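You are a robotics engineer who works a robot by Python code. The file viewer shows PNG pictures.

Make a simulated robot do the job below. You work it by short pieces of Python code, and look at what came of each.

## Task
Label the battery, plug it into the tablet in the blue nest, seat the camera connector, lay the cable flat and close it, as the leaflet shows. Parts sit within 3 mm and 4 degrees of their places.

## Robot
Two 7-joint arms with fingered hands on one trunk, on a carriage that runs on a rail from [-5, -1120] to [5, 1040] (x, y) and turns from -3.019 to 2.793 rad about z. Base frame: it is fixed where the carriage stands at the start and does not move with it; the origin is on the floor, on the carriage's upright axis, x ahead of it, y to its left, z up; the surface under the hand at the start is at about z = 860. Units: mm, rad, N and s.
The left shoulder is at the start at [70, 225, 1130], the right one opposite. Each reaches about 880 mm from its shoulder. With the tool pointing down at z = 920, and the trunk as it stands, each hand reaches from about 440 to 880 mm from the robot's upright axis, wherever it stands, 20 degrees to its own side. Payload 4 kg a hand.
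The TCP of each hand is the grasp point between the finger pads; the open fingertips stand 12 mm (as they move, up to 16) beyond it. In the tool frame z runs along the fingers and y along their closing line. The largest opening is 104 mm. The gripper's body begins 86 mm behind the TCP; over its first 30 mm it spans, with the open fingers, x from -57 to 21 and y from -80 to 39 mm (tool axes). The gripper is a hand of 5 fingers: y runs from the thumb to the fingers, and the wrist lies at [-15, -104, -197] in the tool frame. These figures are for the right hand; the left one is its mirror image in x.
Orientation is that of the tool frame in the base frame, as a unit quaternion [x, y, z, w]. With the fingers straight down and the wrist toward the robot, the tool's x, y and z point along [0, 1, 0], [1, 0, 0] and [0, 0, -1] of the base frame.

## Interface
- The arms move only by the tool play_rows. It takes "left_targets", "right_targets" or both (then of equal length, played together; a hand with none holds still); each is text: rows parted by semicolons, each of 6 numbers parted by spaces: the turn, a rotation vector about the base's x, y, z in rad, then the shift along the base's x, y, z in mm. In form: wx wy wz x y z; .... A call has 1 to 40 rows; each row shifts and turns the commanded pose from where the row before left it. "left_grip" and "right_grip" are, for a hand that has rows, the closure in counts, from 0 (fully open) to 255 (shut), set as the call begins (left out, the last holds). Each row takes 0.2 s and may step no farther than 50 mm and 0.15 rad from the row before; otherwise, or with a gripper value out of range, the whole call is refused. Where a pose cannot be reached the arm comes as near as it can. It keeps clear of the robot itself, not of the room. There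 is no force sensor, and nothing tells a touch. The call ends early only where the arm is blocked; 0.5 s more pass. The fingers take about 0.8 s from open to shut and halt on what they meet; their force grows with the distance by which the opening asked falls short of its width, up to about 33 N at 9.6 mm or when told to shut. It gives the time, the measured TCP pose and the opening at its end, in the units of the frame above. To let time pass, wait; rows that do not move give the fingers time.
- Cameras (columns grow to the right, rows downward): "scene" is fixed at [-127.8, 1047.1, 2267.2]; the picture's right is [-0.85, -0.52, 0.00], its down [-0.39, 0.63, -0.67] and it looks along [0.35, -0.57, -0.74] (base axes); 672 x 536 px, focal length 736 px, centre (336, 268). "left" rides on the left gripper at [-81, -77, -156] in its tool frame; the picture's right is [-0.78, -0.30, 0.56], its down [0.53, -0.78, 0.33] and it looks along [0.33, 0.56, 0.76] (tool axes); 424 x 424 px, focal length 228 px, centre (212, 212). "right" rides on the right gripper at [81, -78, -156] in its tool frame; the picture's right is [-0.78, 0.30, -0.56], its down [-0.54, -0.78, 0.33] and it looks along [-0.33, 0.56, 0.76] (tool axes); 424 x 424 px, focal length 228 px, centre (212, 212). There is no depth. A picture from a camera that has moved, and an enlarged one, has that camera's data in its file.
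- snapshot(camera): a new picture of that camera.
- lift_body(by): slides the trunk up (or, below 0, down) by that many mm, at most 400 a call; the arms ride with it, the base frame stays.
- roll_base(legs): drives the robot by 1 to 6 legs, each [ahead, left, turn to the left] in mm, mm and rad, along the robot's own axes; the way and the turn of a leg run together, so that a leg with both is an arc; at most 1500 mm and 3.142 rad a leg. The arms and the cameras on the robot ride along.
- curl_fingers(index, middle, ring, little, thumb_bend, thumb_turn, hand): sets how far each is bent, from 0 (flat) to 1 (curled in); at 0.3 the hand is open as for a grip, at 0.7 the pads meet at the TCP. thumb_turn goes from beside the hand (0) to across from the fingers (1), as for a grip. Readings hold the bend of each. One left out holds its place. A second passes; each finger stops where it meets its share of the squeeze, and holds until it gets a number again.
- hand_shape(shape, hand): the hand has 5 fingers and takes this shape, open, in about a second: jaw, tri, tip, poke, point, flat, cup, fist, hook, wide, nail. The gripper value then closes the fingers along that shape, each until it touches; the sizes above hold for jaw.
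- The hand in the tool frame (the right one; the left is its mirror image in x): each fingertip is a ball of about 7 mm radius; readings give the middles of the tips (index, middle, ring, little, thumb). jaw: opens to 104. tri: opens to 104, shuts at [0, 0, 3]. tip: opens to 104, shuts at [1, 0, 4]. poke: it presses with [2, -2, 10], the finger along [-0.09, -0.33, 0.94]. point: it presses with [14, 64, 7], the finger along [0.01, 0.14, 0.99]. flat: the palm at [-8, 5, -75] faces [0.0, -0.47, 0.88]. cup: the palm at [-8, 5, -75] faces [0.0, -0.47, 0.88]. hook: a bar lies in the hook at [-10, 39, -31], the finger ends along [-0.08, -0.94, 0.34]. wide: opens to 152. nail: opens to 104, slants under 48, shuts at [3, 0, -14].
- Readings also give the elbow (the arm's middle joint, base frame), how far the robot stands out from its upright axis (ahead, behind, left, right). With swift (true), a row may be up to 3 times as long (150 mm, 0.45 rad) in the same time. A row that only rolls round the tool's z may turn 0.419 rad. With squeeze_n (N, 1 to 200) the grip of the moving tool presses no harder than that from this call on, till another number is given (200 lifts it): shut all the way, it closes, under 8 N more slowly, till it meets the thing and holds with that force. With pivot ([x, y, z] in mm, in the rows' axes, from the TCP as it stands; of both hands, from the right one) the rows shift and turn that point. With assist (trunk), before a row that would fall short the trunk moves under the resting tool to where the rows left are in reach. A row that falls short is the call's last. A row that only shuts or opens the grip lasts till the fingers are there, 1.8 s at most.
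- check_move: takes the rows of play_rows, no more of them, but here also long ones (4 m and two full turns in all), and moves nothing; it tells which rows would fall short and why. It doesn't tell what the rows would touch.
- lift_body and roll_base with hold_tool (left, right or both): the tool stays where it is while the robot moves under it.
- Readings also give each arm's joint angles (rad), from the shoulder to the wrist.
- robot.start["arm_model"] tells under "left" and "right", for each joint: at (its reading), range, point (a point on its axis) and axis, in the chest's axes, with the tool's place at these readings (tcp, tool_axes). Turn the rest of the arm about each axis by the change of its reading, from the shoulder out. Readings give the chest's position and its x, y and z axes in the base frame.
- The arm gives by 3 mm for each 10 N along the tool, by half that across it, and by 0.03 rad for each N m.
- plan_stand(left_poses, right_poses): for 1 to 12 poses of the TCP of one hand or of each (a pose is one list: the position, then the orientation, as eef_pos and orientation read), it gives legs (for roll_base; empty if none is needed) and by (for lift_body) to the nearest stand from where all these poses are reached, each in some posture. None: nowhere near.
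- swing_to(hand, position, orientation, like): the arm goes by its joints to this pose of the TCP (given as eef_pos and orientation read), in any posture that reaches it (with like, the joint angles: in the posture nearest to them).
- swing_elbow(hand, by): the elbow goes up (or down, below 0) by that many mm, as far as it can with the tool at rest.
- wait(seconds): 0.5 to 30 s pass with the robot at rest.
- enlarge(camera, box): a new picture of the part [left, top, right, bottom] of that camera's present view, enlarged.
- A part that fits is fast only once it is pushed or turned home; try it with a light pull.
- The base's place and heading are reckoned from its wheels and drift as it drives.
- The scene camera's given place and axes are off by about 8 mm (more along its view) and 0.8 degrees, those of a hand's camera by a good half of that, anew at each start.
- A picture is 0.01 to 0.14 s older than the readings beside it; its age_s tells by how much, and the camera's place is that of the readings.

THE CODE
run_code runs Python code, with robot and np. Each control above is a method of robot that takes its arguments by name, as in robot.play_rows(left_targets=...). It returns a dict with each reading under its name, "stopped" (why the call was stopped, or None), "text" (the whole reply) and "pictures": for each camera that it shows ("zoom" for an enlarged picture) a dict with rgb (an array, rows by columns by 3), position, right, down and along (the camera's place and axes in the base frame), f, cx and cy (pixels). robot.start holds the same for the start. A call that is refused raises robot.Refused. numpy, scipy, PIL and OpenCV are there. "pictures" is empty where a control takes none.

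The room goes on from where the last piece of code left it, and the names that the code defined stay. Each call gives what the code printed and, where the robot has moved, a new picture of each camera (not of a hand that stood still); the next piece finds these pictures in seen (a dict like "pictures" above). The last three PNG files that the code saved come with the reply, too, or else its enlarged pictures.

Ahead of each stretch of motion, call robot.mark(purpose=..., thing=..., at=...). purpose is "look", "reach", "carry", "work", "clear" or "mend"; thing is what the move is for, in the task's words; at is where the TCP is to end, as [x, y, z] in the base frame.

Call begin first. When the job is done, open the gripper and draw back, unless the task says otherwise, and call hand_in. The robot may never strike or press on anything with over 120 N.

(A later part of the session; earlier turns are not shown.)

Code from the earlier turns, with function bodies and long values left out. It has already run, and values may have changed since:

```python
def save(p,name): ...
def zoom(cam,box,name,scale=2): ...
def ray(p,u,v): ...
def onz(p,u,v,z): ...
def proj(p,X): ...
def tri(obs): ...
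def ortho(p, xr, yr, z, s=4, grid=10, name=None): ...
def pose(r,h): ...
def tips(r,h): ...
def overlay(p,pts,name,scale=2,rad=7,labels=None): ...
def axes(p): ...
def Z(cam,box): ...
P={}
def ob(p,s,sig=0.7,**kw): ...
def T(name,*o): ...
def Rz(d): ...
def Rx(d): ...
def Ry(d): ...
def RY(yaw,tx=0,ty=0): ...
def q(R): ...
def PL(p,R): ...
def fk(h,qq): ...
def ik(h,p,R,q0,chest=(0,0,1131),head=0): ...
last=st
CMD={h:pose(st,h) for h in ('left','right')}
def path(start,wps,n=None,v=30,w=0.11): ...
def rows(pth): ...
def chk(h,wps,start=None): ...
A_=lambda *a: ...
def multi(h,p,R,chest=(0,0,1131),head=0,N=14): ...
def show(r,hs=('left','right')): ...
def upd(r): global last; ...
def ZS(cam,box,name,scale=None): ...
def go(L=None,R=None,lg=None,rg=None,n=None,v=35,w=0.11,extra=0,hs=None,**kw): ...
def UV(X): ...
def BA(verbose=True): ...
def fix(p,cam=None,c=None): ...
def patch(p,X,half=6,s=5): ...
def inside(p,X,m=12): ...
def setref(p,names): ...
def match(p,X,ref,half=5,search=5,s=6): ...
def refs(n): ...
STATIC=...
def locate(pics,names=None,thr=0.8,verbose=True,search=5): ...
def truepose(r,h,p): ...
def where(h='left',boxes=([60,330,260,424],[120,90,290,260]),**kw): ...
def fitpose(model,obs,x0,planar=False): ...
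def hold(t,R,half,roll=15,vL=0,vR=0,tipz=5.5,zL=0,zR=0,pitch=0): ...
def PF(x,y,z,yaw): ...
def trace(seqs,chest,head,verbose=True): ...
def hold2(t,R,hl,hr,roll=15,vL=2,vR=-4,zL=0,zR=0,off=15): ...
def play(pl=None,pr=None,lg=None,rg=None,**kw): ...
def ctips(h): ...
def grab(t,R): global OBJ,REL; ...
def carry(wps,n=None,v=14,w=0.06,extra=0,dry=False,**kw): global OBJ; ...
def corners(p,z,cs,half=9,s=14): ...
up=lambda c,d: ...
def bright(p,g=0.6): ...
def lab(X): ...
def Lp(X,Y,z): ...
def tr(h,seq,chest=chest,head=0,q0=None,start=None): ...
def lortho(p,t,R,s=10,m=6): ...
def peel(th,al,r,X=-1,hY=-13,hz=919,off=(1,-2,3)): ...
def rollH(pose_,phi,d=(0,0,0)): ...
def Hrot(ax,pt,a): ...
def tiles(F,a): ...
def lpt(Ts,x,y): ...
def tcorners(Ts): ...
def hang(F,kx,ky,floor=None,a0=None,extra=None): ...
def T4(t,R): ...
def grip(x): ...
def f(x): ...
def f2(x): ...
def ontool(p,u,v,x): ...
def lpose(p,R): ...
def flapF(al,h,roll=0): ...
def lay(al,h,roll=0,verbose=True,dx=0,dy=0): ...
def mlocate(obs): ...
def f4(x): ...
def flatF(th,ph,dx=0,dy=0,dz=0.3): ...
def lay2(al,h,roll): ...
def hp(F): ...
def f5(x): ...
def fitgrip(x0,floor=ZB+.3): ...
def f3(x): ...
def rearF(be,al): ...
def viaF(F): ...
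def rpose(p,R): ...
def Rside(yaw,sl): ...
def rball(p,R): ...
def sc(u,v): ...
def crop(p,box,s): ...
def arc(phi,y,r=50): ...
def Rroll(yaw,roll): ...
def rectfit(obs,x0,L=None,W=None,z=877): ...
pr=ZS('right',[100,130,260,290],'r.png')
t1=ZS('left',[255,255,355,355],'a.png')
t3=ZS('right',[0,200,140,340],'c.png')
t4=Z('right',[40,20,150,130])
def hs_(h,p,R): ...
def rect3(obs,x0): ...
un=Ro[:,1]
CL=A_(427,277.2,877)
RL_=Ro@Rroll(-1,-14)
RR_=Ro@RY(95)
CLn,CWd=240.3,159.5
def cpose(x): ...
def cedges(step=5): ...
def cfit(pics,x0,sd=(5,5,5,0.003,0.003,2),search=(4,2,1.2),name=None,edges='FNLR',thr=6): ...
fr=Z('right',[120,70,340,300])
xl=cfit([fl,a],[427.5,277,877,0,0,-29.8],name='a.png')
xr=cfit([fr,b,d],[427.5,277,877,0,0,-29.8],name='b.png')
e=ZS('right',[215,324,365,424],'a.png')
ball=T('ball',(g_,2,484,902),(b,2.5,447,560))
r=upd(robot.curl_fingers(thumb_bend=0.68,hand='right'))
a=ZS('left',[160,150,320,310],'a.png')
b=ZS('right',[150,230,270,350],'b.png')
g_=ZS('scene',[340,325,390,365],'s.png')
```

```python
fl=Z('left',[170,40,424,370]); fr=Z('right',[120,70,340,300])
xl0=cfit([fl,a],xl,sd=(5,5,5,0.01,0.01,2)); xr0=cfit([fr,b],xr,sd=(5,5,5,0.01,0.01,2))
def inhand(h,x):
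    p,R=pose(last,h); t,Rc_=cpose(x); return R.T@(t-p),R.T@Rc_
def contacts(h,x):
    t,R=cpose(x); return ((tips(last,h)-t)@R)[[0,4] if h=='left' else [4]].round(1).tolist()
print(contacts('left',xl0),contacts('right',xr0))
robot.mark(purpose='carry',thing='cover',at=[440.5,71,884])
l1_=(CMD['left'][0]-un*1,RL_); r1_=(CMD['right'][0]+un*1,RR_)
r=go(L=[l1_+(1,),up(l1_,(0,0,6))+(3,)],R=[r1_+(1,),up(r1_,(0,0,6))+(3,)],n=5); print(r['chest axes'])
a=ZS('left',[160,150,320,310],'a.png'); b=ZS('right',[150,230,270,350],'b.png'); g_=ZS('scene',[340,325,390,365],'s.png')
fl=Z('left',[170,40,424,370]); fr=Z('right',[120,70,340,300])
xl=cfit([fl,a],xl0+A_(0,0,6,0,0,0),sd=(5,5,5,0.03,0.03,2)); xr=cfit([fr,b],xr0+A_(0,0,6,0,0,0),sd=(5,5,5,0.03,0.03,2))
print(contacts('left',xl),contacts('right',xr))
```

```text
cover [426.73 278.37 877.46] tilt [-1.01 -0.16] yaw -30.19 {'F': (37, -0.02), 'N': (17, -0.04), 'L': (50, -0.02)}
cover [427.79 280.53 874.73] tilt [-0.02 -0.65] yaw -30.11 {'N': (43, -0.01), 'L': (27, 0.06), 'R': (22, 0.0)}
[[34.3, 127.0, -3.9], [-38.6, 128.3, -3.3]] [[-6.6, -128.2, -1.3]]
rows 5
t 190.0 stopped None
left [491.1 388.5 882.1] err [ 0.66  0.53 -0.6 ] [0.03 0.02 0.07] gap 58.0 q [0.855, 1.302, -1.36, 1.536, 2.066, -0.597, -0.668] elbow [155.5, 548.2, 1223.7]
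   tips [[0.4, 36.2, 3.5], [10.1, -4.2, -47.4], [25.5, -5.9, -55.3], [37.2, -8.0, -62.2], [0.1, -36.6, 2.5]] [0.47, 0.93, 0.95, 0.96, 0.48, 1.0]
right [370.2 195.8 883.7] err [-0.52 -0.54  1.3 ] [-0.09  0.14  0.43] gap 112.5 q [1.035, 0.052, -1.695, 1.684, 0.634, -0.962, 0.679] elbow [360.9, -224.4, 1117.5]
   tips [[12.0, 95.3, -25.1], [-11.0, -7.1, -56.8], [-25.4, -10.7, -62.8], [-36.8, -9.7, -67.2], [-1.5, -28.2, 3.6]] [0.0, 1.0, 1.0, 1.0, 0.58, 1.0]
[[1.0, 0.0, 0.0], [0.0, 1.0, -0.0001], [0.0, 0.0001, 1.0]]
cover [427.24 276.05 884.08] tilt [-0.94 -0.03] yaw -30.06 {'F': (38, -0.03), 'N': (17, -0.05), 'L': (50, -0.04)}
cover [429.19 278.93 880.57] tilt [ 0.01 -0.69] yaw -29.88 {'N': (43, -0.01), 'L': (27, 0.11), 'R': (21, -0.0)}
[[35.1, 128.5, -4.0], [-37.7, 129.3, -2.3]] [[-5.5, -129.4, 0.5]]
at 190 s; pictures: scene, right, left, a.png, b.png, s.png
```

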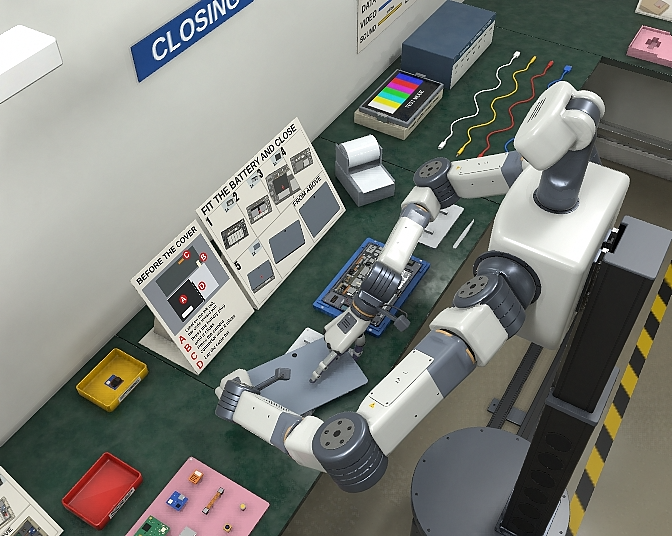

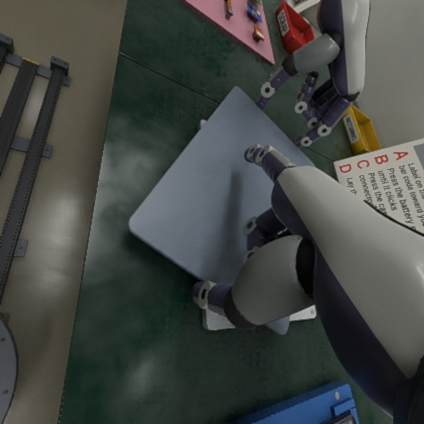

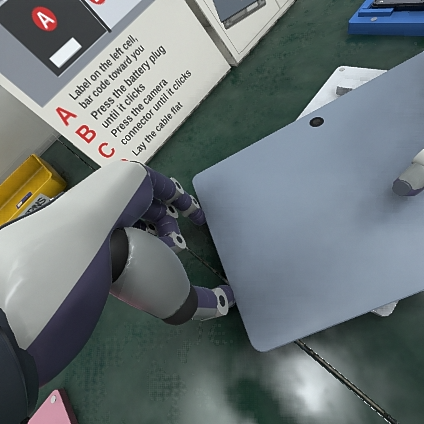

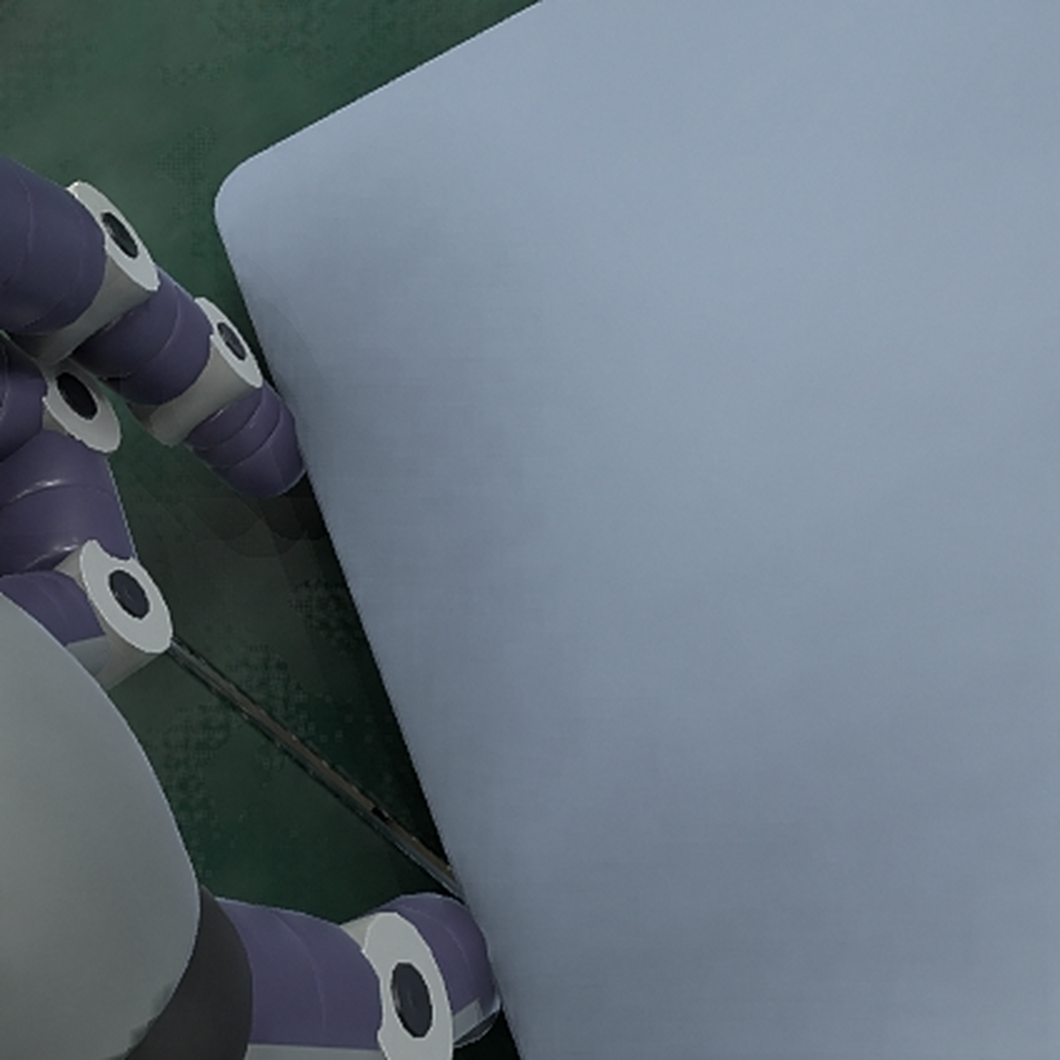

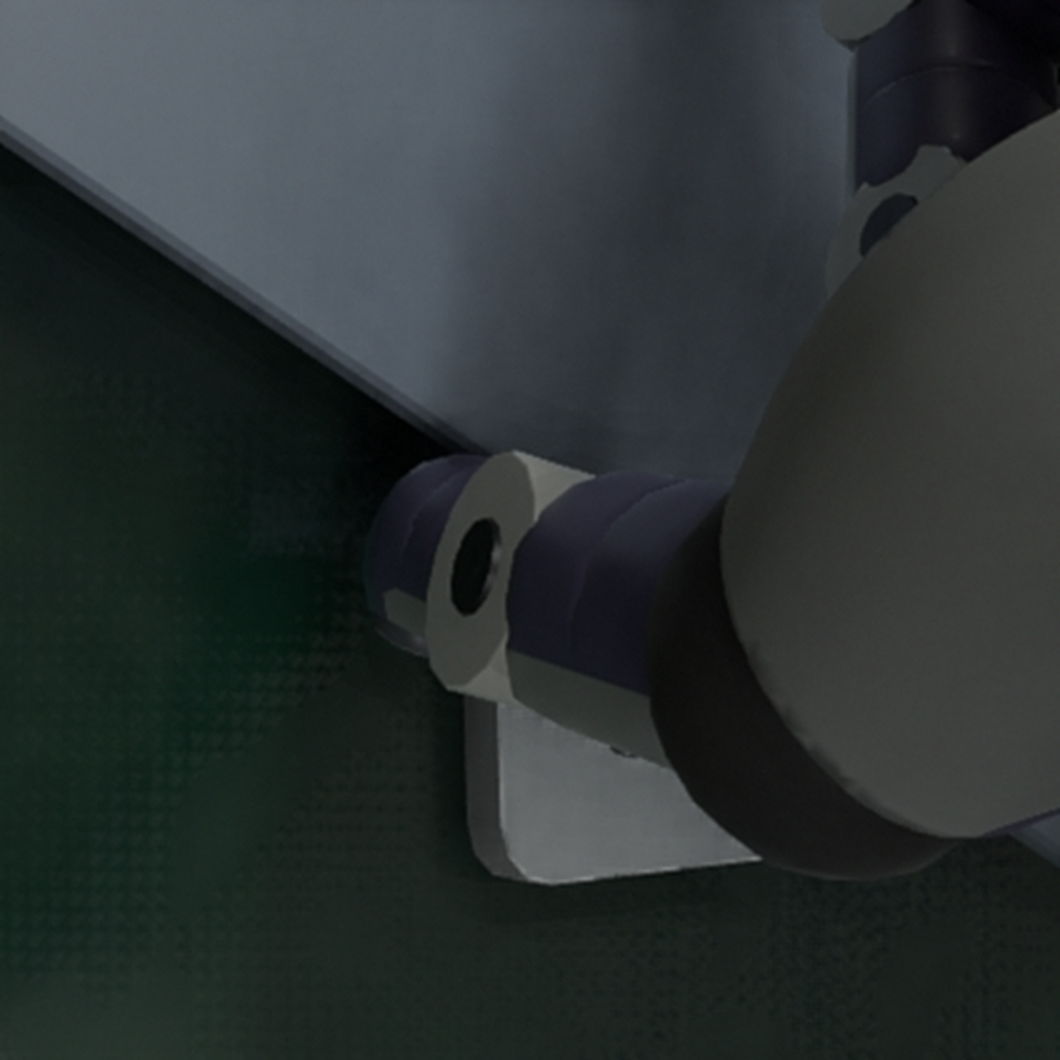

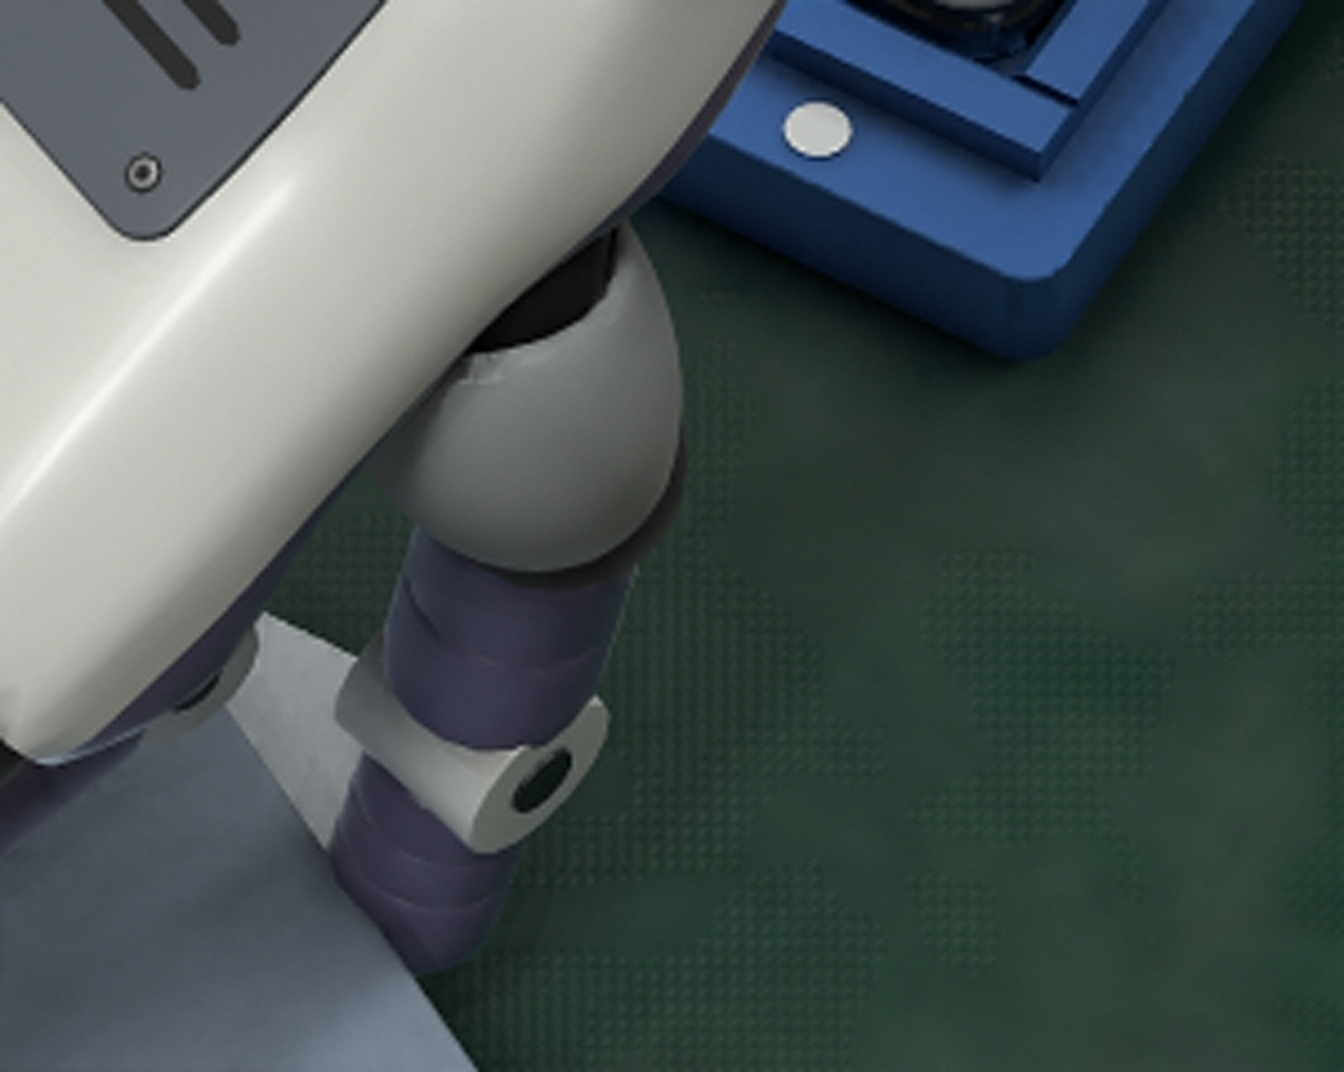

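```python
grab(A_(427.5,277.6,883.2),Rz(-30.05))
TC=A_(440.5,-57.1,883.3); TY=-0.2
wo=[(A_(428,272,899),Rz(-29.5),8),(A_(431,215,906),Rz(-24.5),18),(A_(439.5,-25,904),Rz(-3),18),(A_(440.5,-57.1,893.5),Rz(TY),12)]
carry(wo,dry=True)
```

```text
24 every row is in reach
left fingertips at the last pose, as now bent (base frame): [[476.0, 68.0, 889.0], [436.0, 90.0, 936.0], [433.0, 107.0, 940.0], [433.0, 121.0, 944.0], [403.0, 70.0, 890.0]]
right fingertips at the last pose, as now bent (base frame): [[411.0, -61.0, 919.0], [442.0, -161.0, 951.0], [457.0, -163.0, 957.0], [469.0, -162.0, 961.0], [435.0, -183.0, 889.0]]
at 190 s; pictures: scene
```

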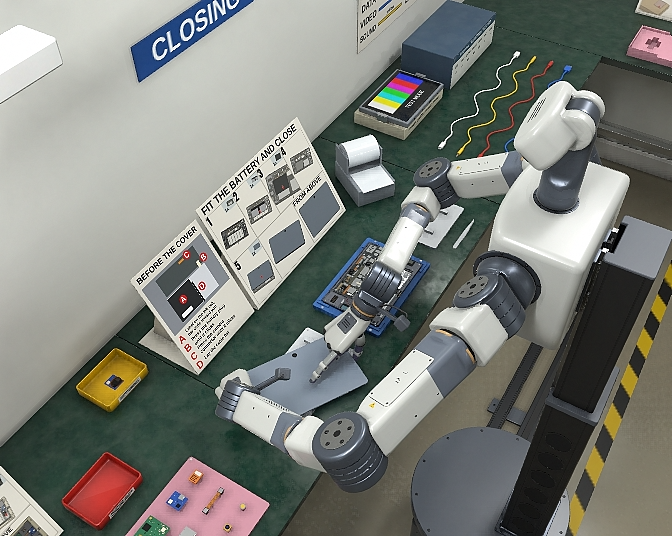

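```python
wo=[(A_(428,272,899),Rz(-29.5),8),(A_(431,215,906),Rz(-24.5),17),(A_(440,-42,905),Rz(-1.5),17),(A_(440.5,-57.1,895),Rz(TY),9)]
r=carry(wo); print(r['chest axes'])
fl=ZS('left',[170,40,424,370],'a.png'); fr=ZS('right',[120,70,340,340],'b.png')
xl=cfit([fl],[440.5,-57,895,0,0,0],sd=(5,5,5,0.03,0.03,2)); xr=cfit([fr],[440.5,-57,893,0,0,0],sd=(5,5,5,0.03,0.03,2))
print(contacts('left',xl),contacts('right',xr))
```

```text
t 195.5 stopped None
left [440.2  69.6 893.3] err [ 0.05 -0.35 -1.2 ] [-0.05 -0.06 -0.19] gap 56.4 q [0.717, 0.745, -1.358, 2.147, 0.243, -1.223, 1.506] elbow [246.7, 442.5, 1093.7]
   tips [[0.4, 36.2, 3.5], [8.7, -2.7, -47.6], [25.5, -5.9, -55.3], [37.2, -8.0, -62.2], [0.8, -35.9, 3.4]] [0.48, 0.93, 0.95, 0.96, 0.48, 1.0]
right [ 431.5 -155.2  893.5] err [-0.2   0.64 -0.7 ] [-0.01  0.11 -0.12] gap 112.1 q [1.278, 0.941, -1.808, 1.826, 1.869, -0.735, -1.054] elbow [274.8, -486.6, 1221.4]
   tips [[12.0, 95.3, -25.1], [-11.0, -7.1, -56.8], [-25.4, -10.7, -62.8], [-36.8, -9.7, -67.2], [-1.0, -27.7, 4.9]] [0.01, 1.0, 1.0, 1.0, 0.67, 1.0]
[[1.0, 0.0, -0.0002], [0.0, 1.0, 0.0], [0.0002, 0.0, 1.0]]
cover [439.95 -55.   887.42] tilt [-2.93  0.14] yaw 0.56 {'F': (43, -0.03), 'N': (18, -0.0), 'L': (27, 0.0)}
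cover [439.88 -59.98 894.63] tilt [-0.33  0.01] yaw -0.26 {'F': (1, -0.01), 'N': (43, 0.01), 'R': (12, -0.0)}
[[37.6, 122.8, 8.8], [-34.4, 125.3, 8.7]] [[-4.5, -122.7, -6.7]]
at 195 s; pictures: scene, right, left, a.png, b.png
```

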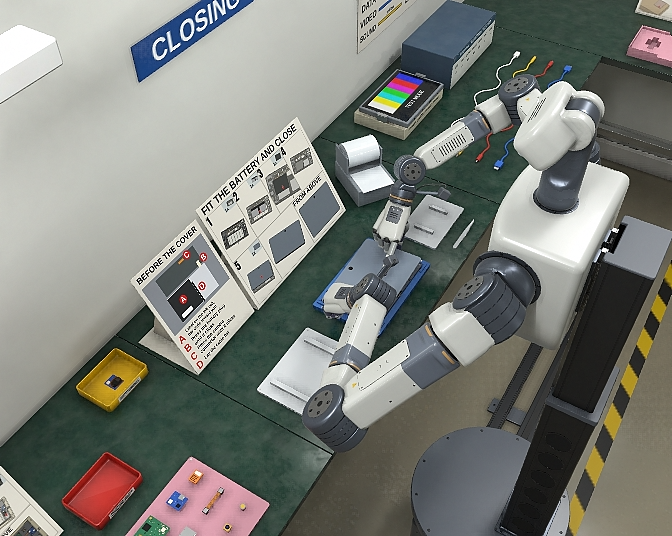

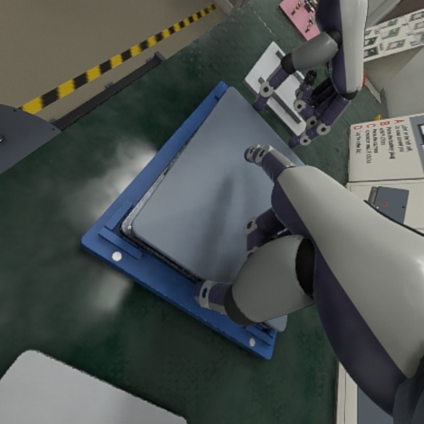

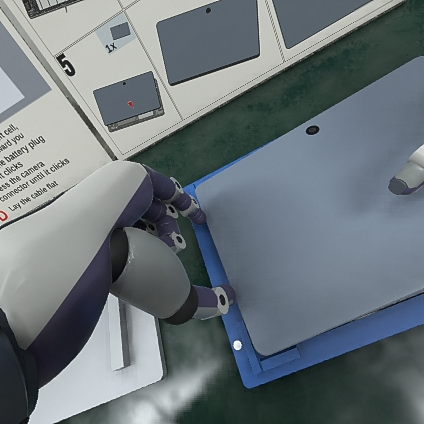

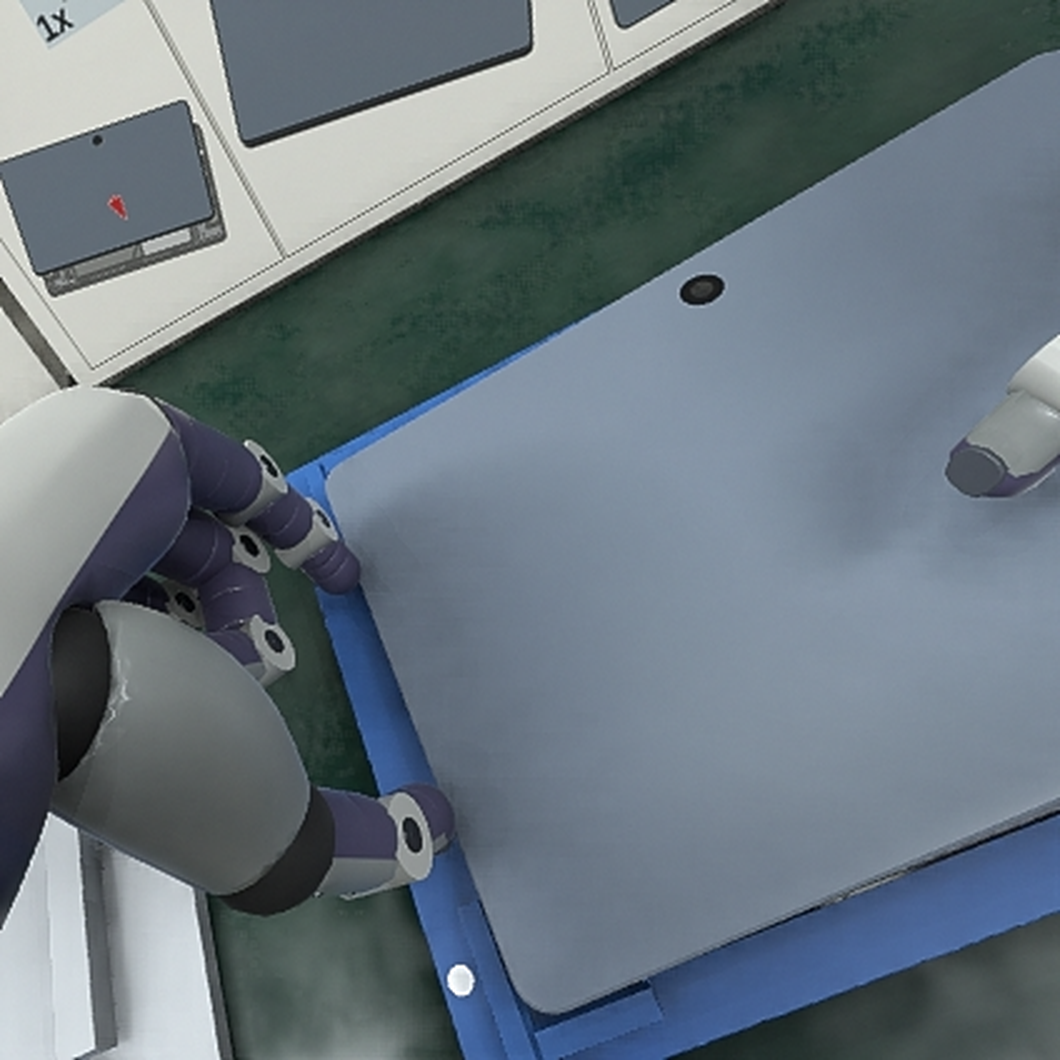

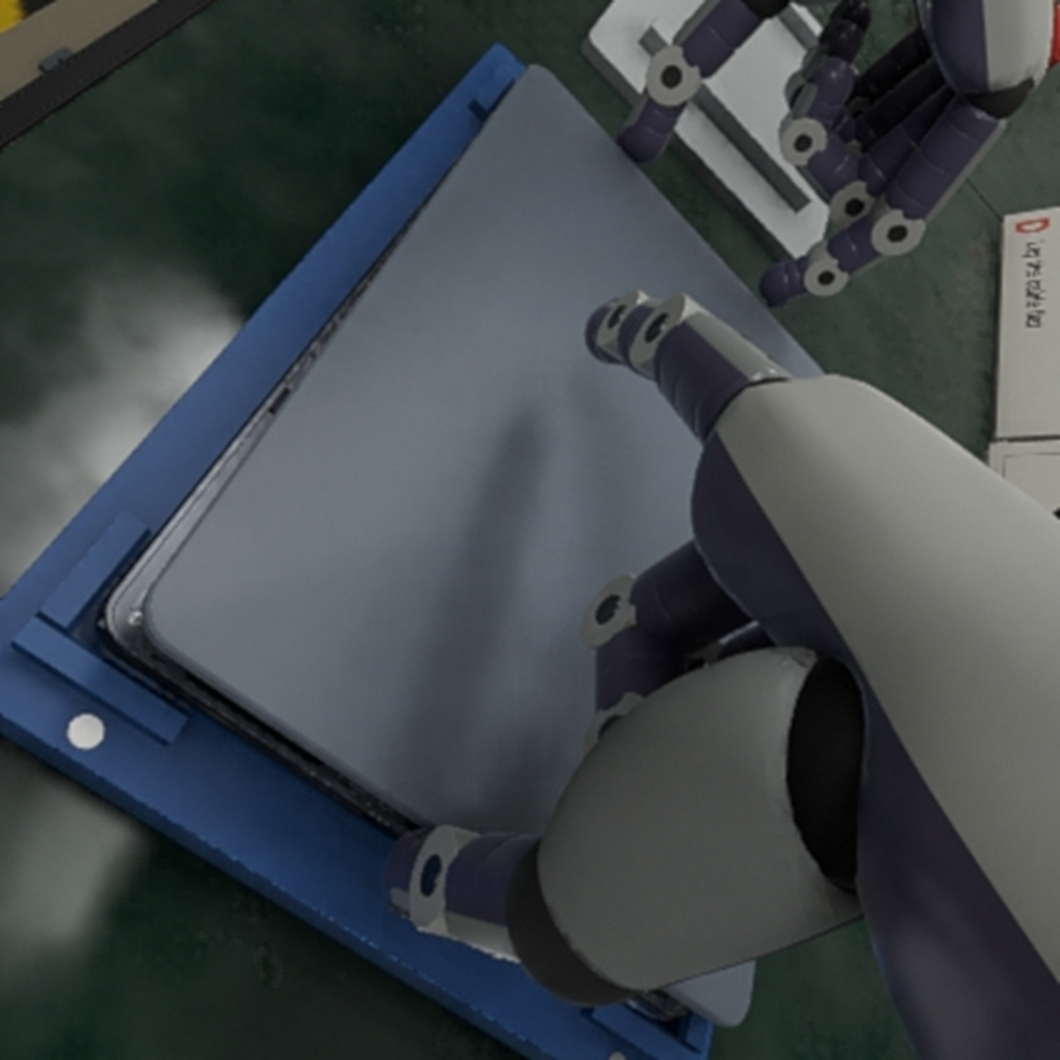

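```python
a=ZS('left',[180,160,290,270],'a.png'); a2=ZS('left',[200,280,310,390],'a2.png'); g_=ZS('scene',[305,235,435,339],'s.png')
```

```text
at 195 s; pictures: a.png, a2.png, s.png
```

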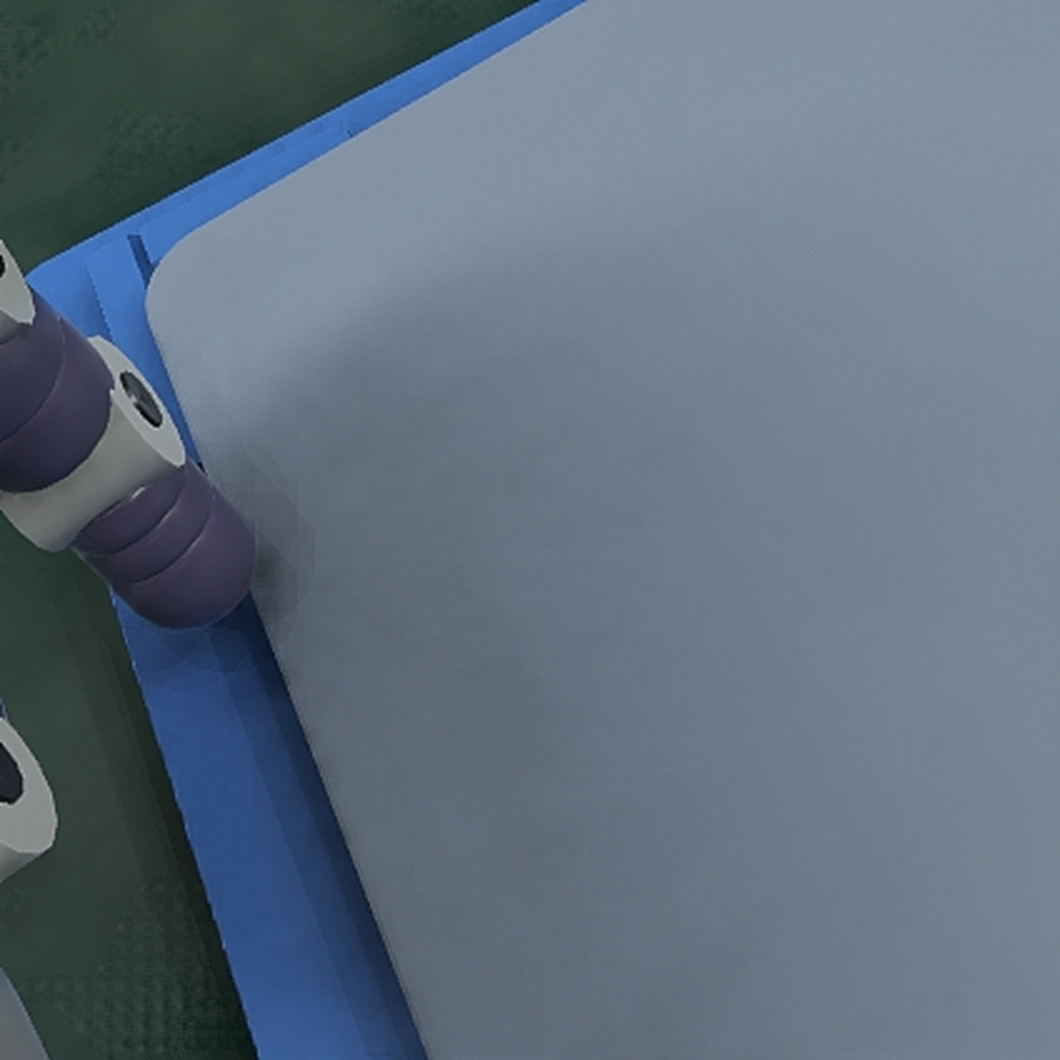

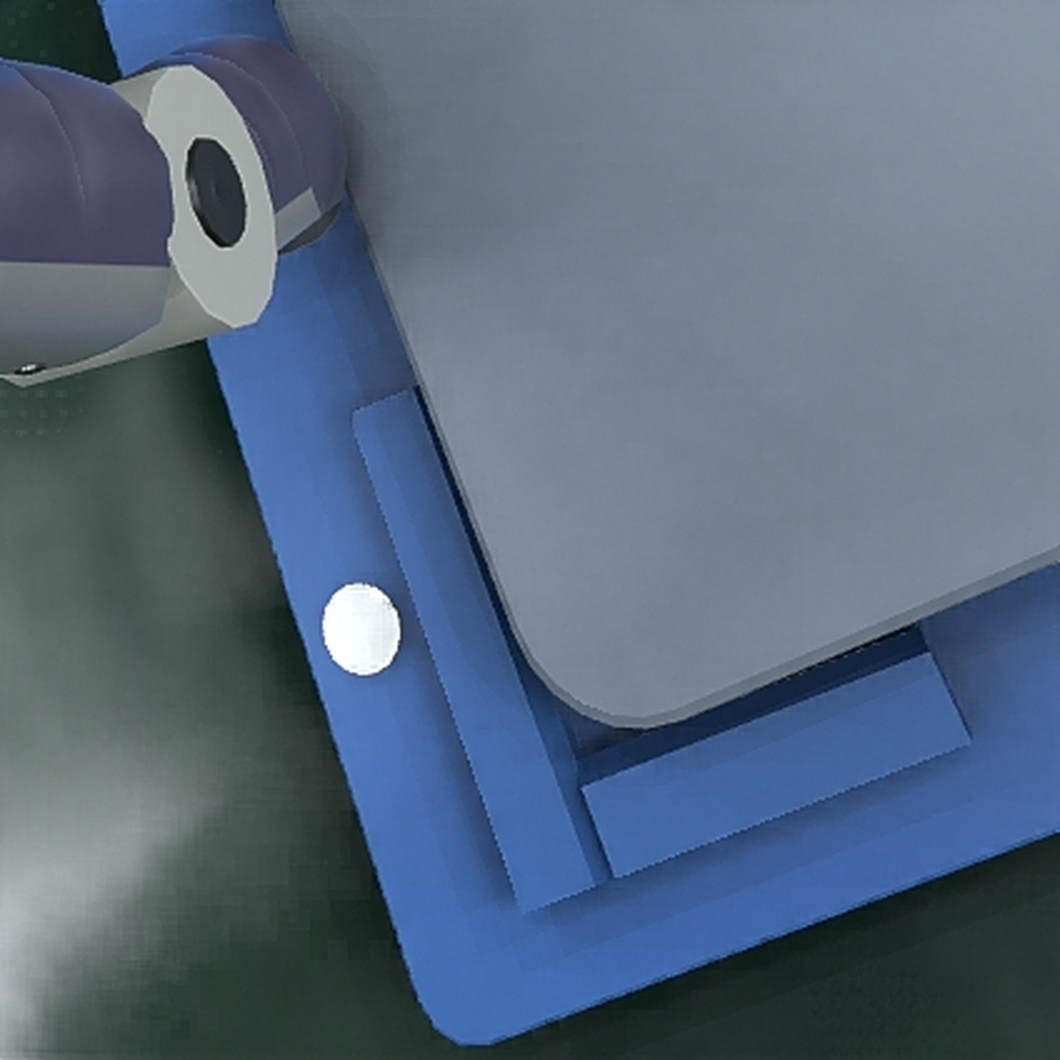

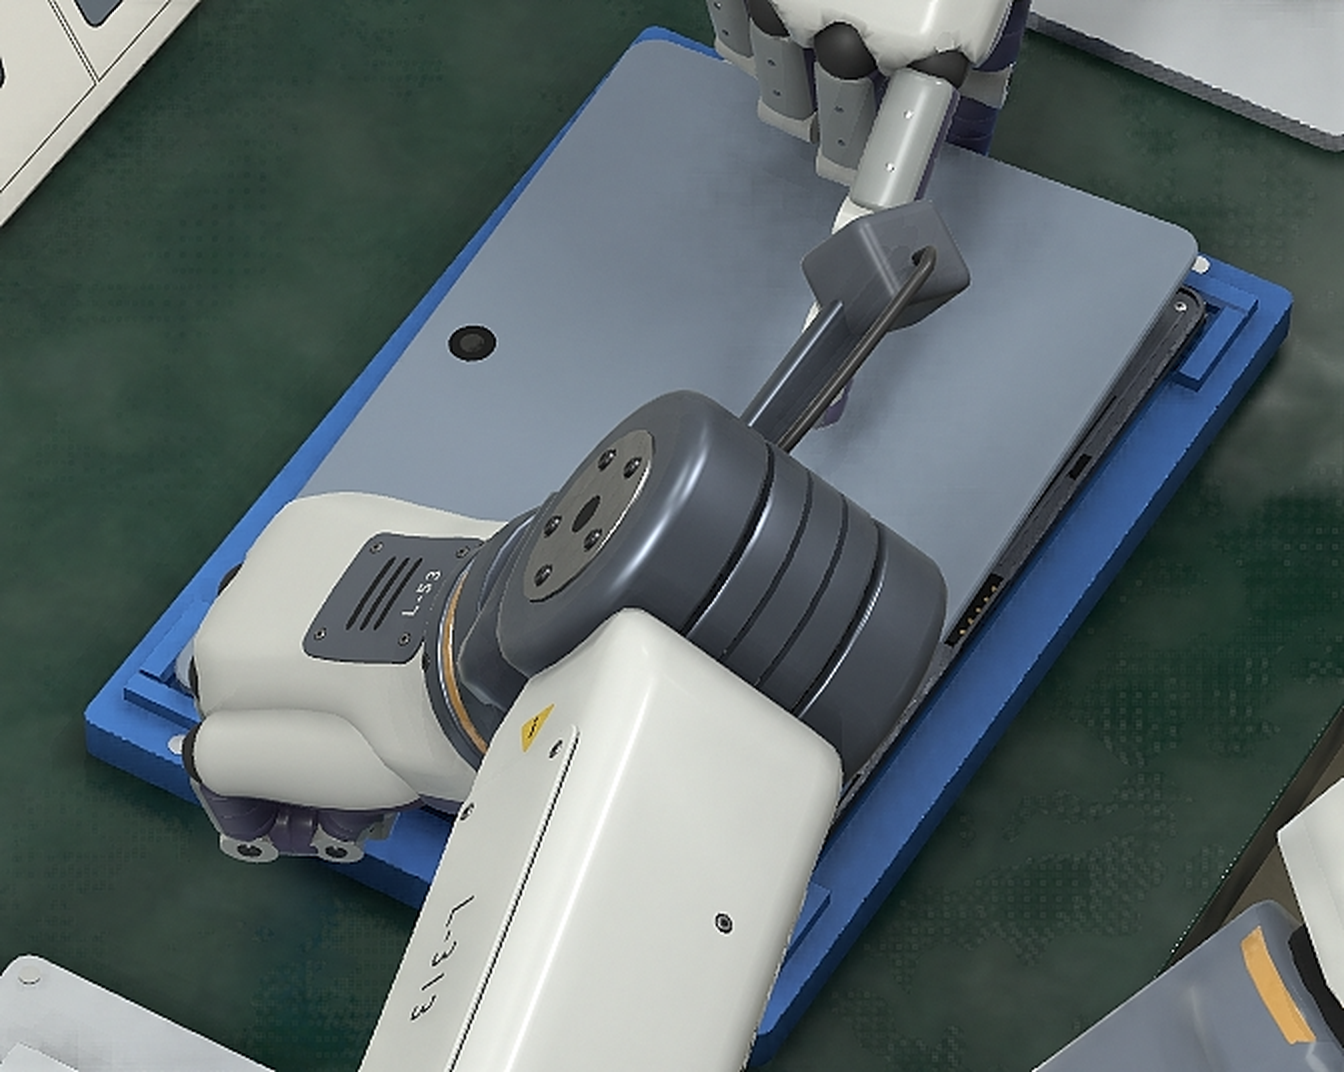

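```python
N0=A_(439.6,-56.75,0); NR_=Rz(-0.33)
for zb in (875,876,877):
    print(zb,[ (NR_.T@(onz(fix(t1),u/2.5,v/2.5,zb)-N0))[:2].round(1).tolist() for u,v in [(685,318),(755,385),(436,712),(372,650),(160,312),(112,360),(358,630),(408,578)]])
mlocate([(t4,2.5,{'ndotNR':(231,272),'scrA':(621,486),'scrB':(812,812)}),(t3,2.5,{'scrE':(762,410),'scrFR':(656,800),'disc':(626,455)}),(pr,2.5,{'scrF':(274,722),'scrG':(598,818),'scrM':(430,1031)})])
for zb in (875,876,877):
    print(zb,[ (NR_.T@(onz(fix(t4),u/2.5,v/2.5,zb)-N0))[:2].round(1).tolist() for u,v in [(372,610),(285,533),(464,93),(541,180),(555,203),(512,292)]])
print((NR_.T@(onz(fix(t4),238/2.5,543/2.5,872)-N0)).round(1))
for zb in (879,880,881): print('rimR',zb,[(NR_.T@(onz(fix(t4),u/2.5,v/2.5,zb)-N0))[:2].round(1).tolist() for u,v in [(545,425),(295,1060),(660,405),(1060,880)]])
print('foot',[(NR_.T@(onz(fix(t4),u/2.5,v/2.5,872)-N0))[:2].round(1).tolist() for u,v in [(372,655),(210,1060)]])
b1=ZS('right',[75,195,165,285],'b.png'); b2=ZS('right',[215,290,305,380],'b2.png')
```

```text
875 [[54.6, 121.5], [54.8, 127.6], [87.6, 127.5], [88.1, 121.8], [82.5, 94.3], [88.1, 94.1], [87.9, 120.3], [82.4, 120.3]]
876 [[54.5, 121.7], [54.7, 127.7], [87.4, 127.7], [87.9, 122.0], [82.3, 94.6], [87.9, 94.4], [87.7, 120.5], [82.2, 120.5]]
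877 [[54.4, 121.9], [54.6, 127.8], [87.2, 127.8], [87.6, 122.2], [82.1, 94.9], [87.7, 94.7], [87.4, 120.6], [82.0, 120.6]]
[-0.15 -0.16 -0.05] [-0.17 -1.76  0.38] [ 6.2  1.9 -0.9 -2.  -1.1 -1.3 -0.2  0.5 -1.3 -0.5  2.5  0.5  0.3 -0.2 -0.4  0.5  0.4  0.4 -0.4 -0.5 -0.2 -0.1 -1.3  0.3]
875 [[-54.9, -122.1], [-54.9, -127.6], [-87.8, -127.7], [-87.9, -122.1], [-87.6, -120.9], [-79.9, -121.3]]
876 [[-54.2, -122.6], [-54.2, -128.1], [-86.8, -128.2], [-87.0, -122.6], [-86.6, -121.4], [-79.0, -121.8]]
877 [[-53.5, -123.1], [-53.5, -128.5], [-85.8, -128.7], [-86.0, -123.1], [-85.7, -121.9], [-78.1, -122.4]]
[ -54.2 -128.2  872. ]
rimR 879 [[-71.0, -119.0], [-25.7, -119.3], [-79.2, -113.0], [-77.6, -70.1]]
rimR 880 [[-70.2, -119.5], [-25.2, -119.9], [-78.3, -113.5], [-76.7, -71.0]]
rimR 881 [[-69.3, -120.1], [-24.7, -120.4], [-77.4, -114.1], [-75.8, -72.0]]
foot [[-54.5, -119.6], [-26.0, -119.8]]
at 195 s; pictures: b.png, b2.png
```

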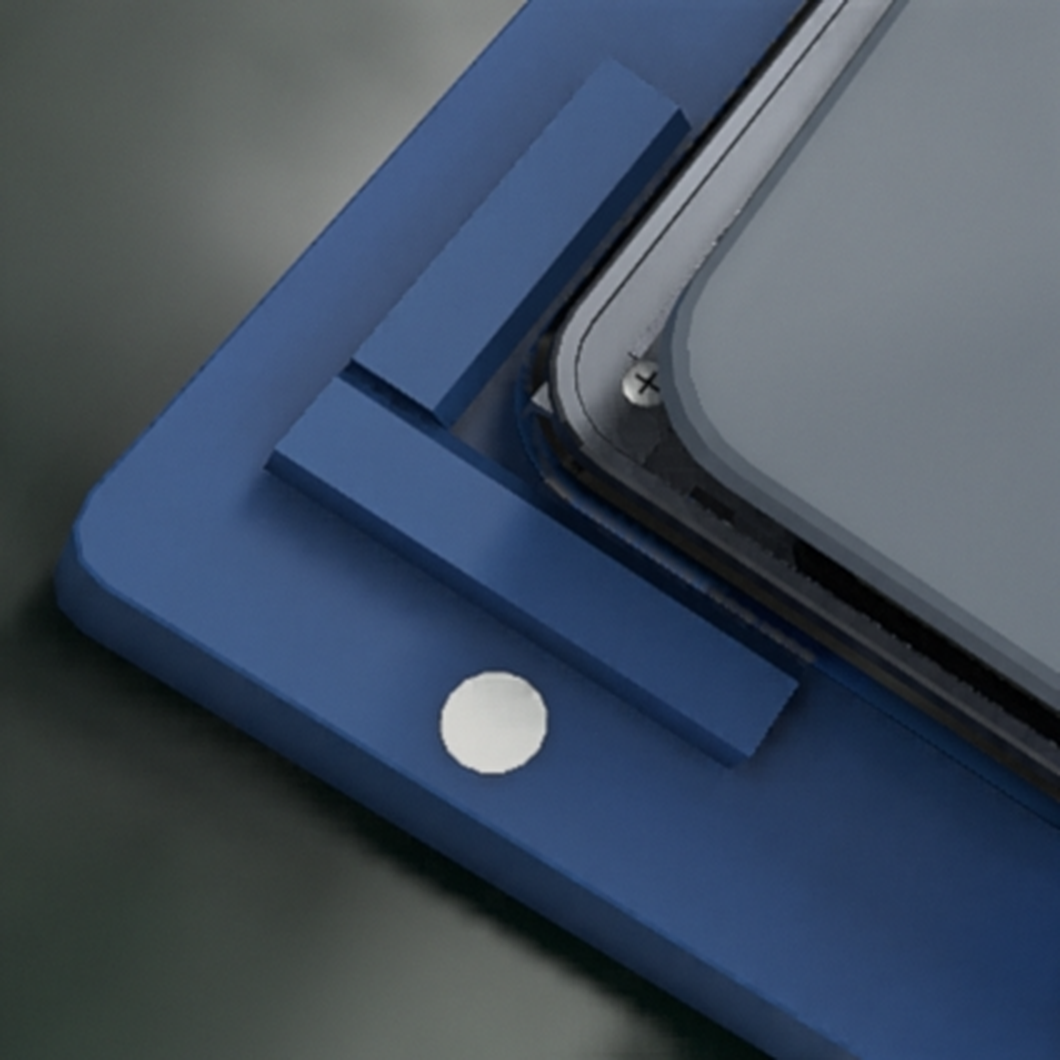

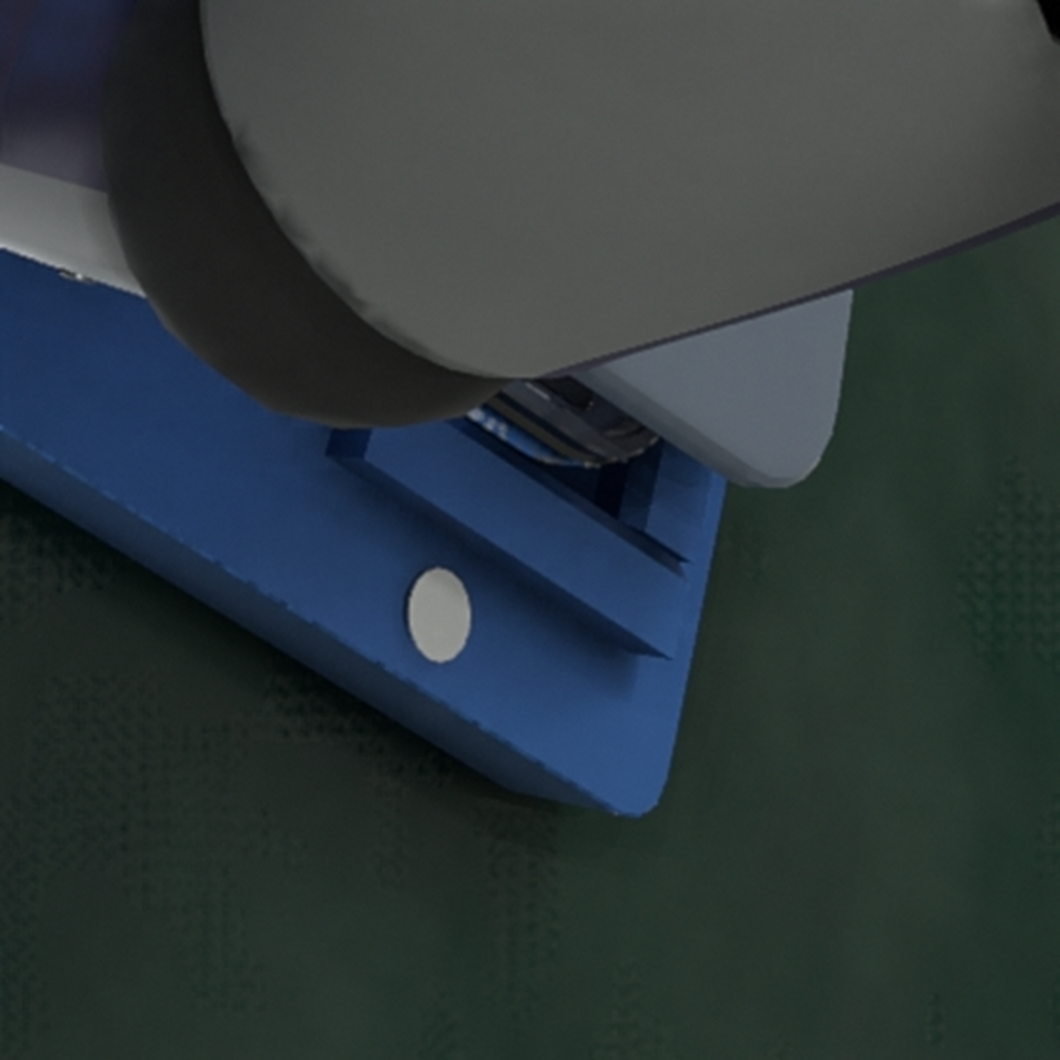

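```python
for sx,nx in ((1,'F'),(-1,'N')):
    for sy,ny in ((1,'L'),(-1,'R')):
        for k,(x_,y_) in {'si':(54.6,121.9),'so':(54.6,127.7),'co':(87.6,127.7),'ci':(87.6,121.9),'li':(82,120.6),'lo':(87.7,120.6),'eo':(87.7,94.4),'ei':(82,94.4)}.items():
            P[nx+ny+k]=N0+NR_@A_(sx*x_,sy*y_,875.6)
mlocate([(a2,2.5,{'ndotNL':(362,629),'NLsi':(414,388),'NLso':(352,411),'NLco':(528,912),'NLci':(596,886),'NLli':(582,787),'NLlo':(617,879),'NLeo':(970,744),'NLei':(931,653)}),(a,2.5,{'FLci':(130,236),'FLco':(87,258)})])
mlocate([(b1,2.5,{'ndotNR':(494,722),'NRco':(276,450),'NRci':(338,378),'NRsi':(797,684),'NRso':(750,757),'NRlo':(354,356),'NRli':(437,408),'NRei':(682,108),'NReo':(610,60)}),(b2,2.5,{'ndotFR':(439,614),'FRco':(672,657),'FRci':(685,574),'FRso':(363,458)})])
def nf(p,u,v,z,s=2.5): return (NR_.T@(onz(fix(p),u/s,v/s,z)-N0))[:2].round(1).tolist()
print('L edge',nf(a2,500,605,882.3),nf(a2,362,225,882.3),nf(a,425,1055,882.3),nf(a,150,325,882.3),'N',nf(a2,690,718,880.5),nf(a2,1060,560,881.5),'F',nf(a,200,228,882.6),nf(a,585,0,884.5))
print('tablet rim NR',nf(b1,563,325,880),nf(b1,815,0,880),nf(b1,600,483,880),nf(b1,1060,775,880), 'scrA',nf(b1,647,383,878),(NR_.T@(P['scrA']-N0)).round(1))
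for z in (890,891.5,893): print(z,'N',nf(b1,690,290,z),nf(b1,895,0,z-1),'R',nf(b1,715,490,z),nf(b1,1060,712,z),nf(b2,735,483,z),'F',nf(b2,835,420,z+2.3))
x=cfit([g_],[440,-57,889,-0.045,0,-0.3],sd=(5,5,1,0.01,0.01,2),name='s.png')
x=cfit([g_,fl,fr],[440,-57,889,-0.045,0,-0.3],sd=(5,5,5,0.03,0.03,2)); t,R=cpose(x)
print([(NR_.T@(t+R@A_(sx*CWd/2,sy*CLn/2,0)-N0)).round(1).tolist() for sx in (-1,1) for sy in (1,-1)])
```

```text
[-0.17  0.06 -0.04] [-0.24 -1.82 -0.14] [ 0.9  0.5  1.6 -0.5 -2.2  3.  -4.5  1.2  1.3 -0.9 -0.6 -1.  -0.7  0.5  2.4  0.1 -0.4 -1.7  0.8 -0.5 -0.4  0.5 -0.5  0.2 -0.1 -0.2 -1.3 -0.1]
[ 0.16 -0.01  0.23] [ 0.11  0.92 -0.8 ] [ 1.2  0.3 -0.1  0.2  1.3 -2.1  2.4 -2.6 -0.5  0.5 -1.   0.9 -1.2  2.9  0.4  0.1 -0.6 -3.1  0.6 -2.  -1.2  0.6  1.   2.6 -1.5 -0.7  0.5 -0.   0.7
  0.1  0.7 -0.6]
L edge [-70.4, 120.2] [-43.5, 120.1] [-15.6, 121.0] [69.1, 121.9] N [-80.6, 110.9] [-79.8, 83.8] F [77.6, 113.1] [79.2, 66.2]
tablet rim NR [-79.3, -113.2] [-79.7, -84.3] [-71.9, -120.2] [-38.1, -119.3] scrA [-73.2, -112.5] [ -73.  -113.1  878. ]
890 N [-74.9, -111.1] [-75.8, -86.0] R [-67.0, -120.3] [-42.6, -119.7] [76.0, -119.1] F [82.2, -111.6]
891.5 N [-75.0, -111.7] [-75.8, -86.9] R [-67.1, -120.9] [-42.9, -120.3] [74.5, -119.7] F [80.6, -112.3]
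893 N [-75.0, -112.4] [-75.9, -87.8] R [-67.2, -121.5] [-43.3, -120.9] [73.0, -120.3] F [79.0, -113.0]
cover [439.08 -58.57 889.43] tilt [-2.41 -2.61] yaw 1.15 {'F': (34, -0.01), 'N': (27, -0.12), 'R': (13, 0.09)}
cover [441.61 -56.25 889.94] tilt [-2.02  1.93] yaw 1.22 {'F': (77, -0.02), 'N': (93, -0.12), 'L': (53, 0.09), 'R': (26, 0.06)}
[[-81.0, 118.4, 888.5], [-74.3, -121.6, 896.8], [78.4, 122.7, 883.0], [85.0, -117.4, 891.3]]
at 195 s; pictures: s.png
```

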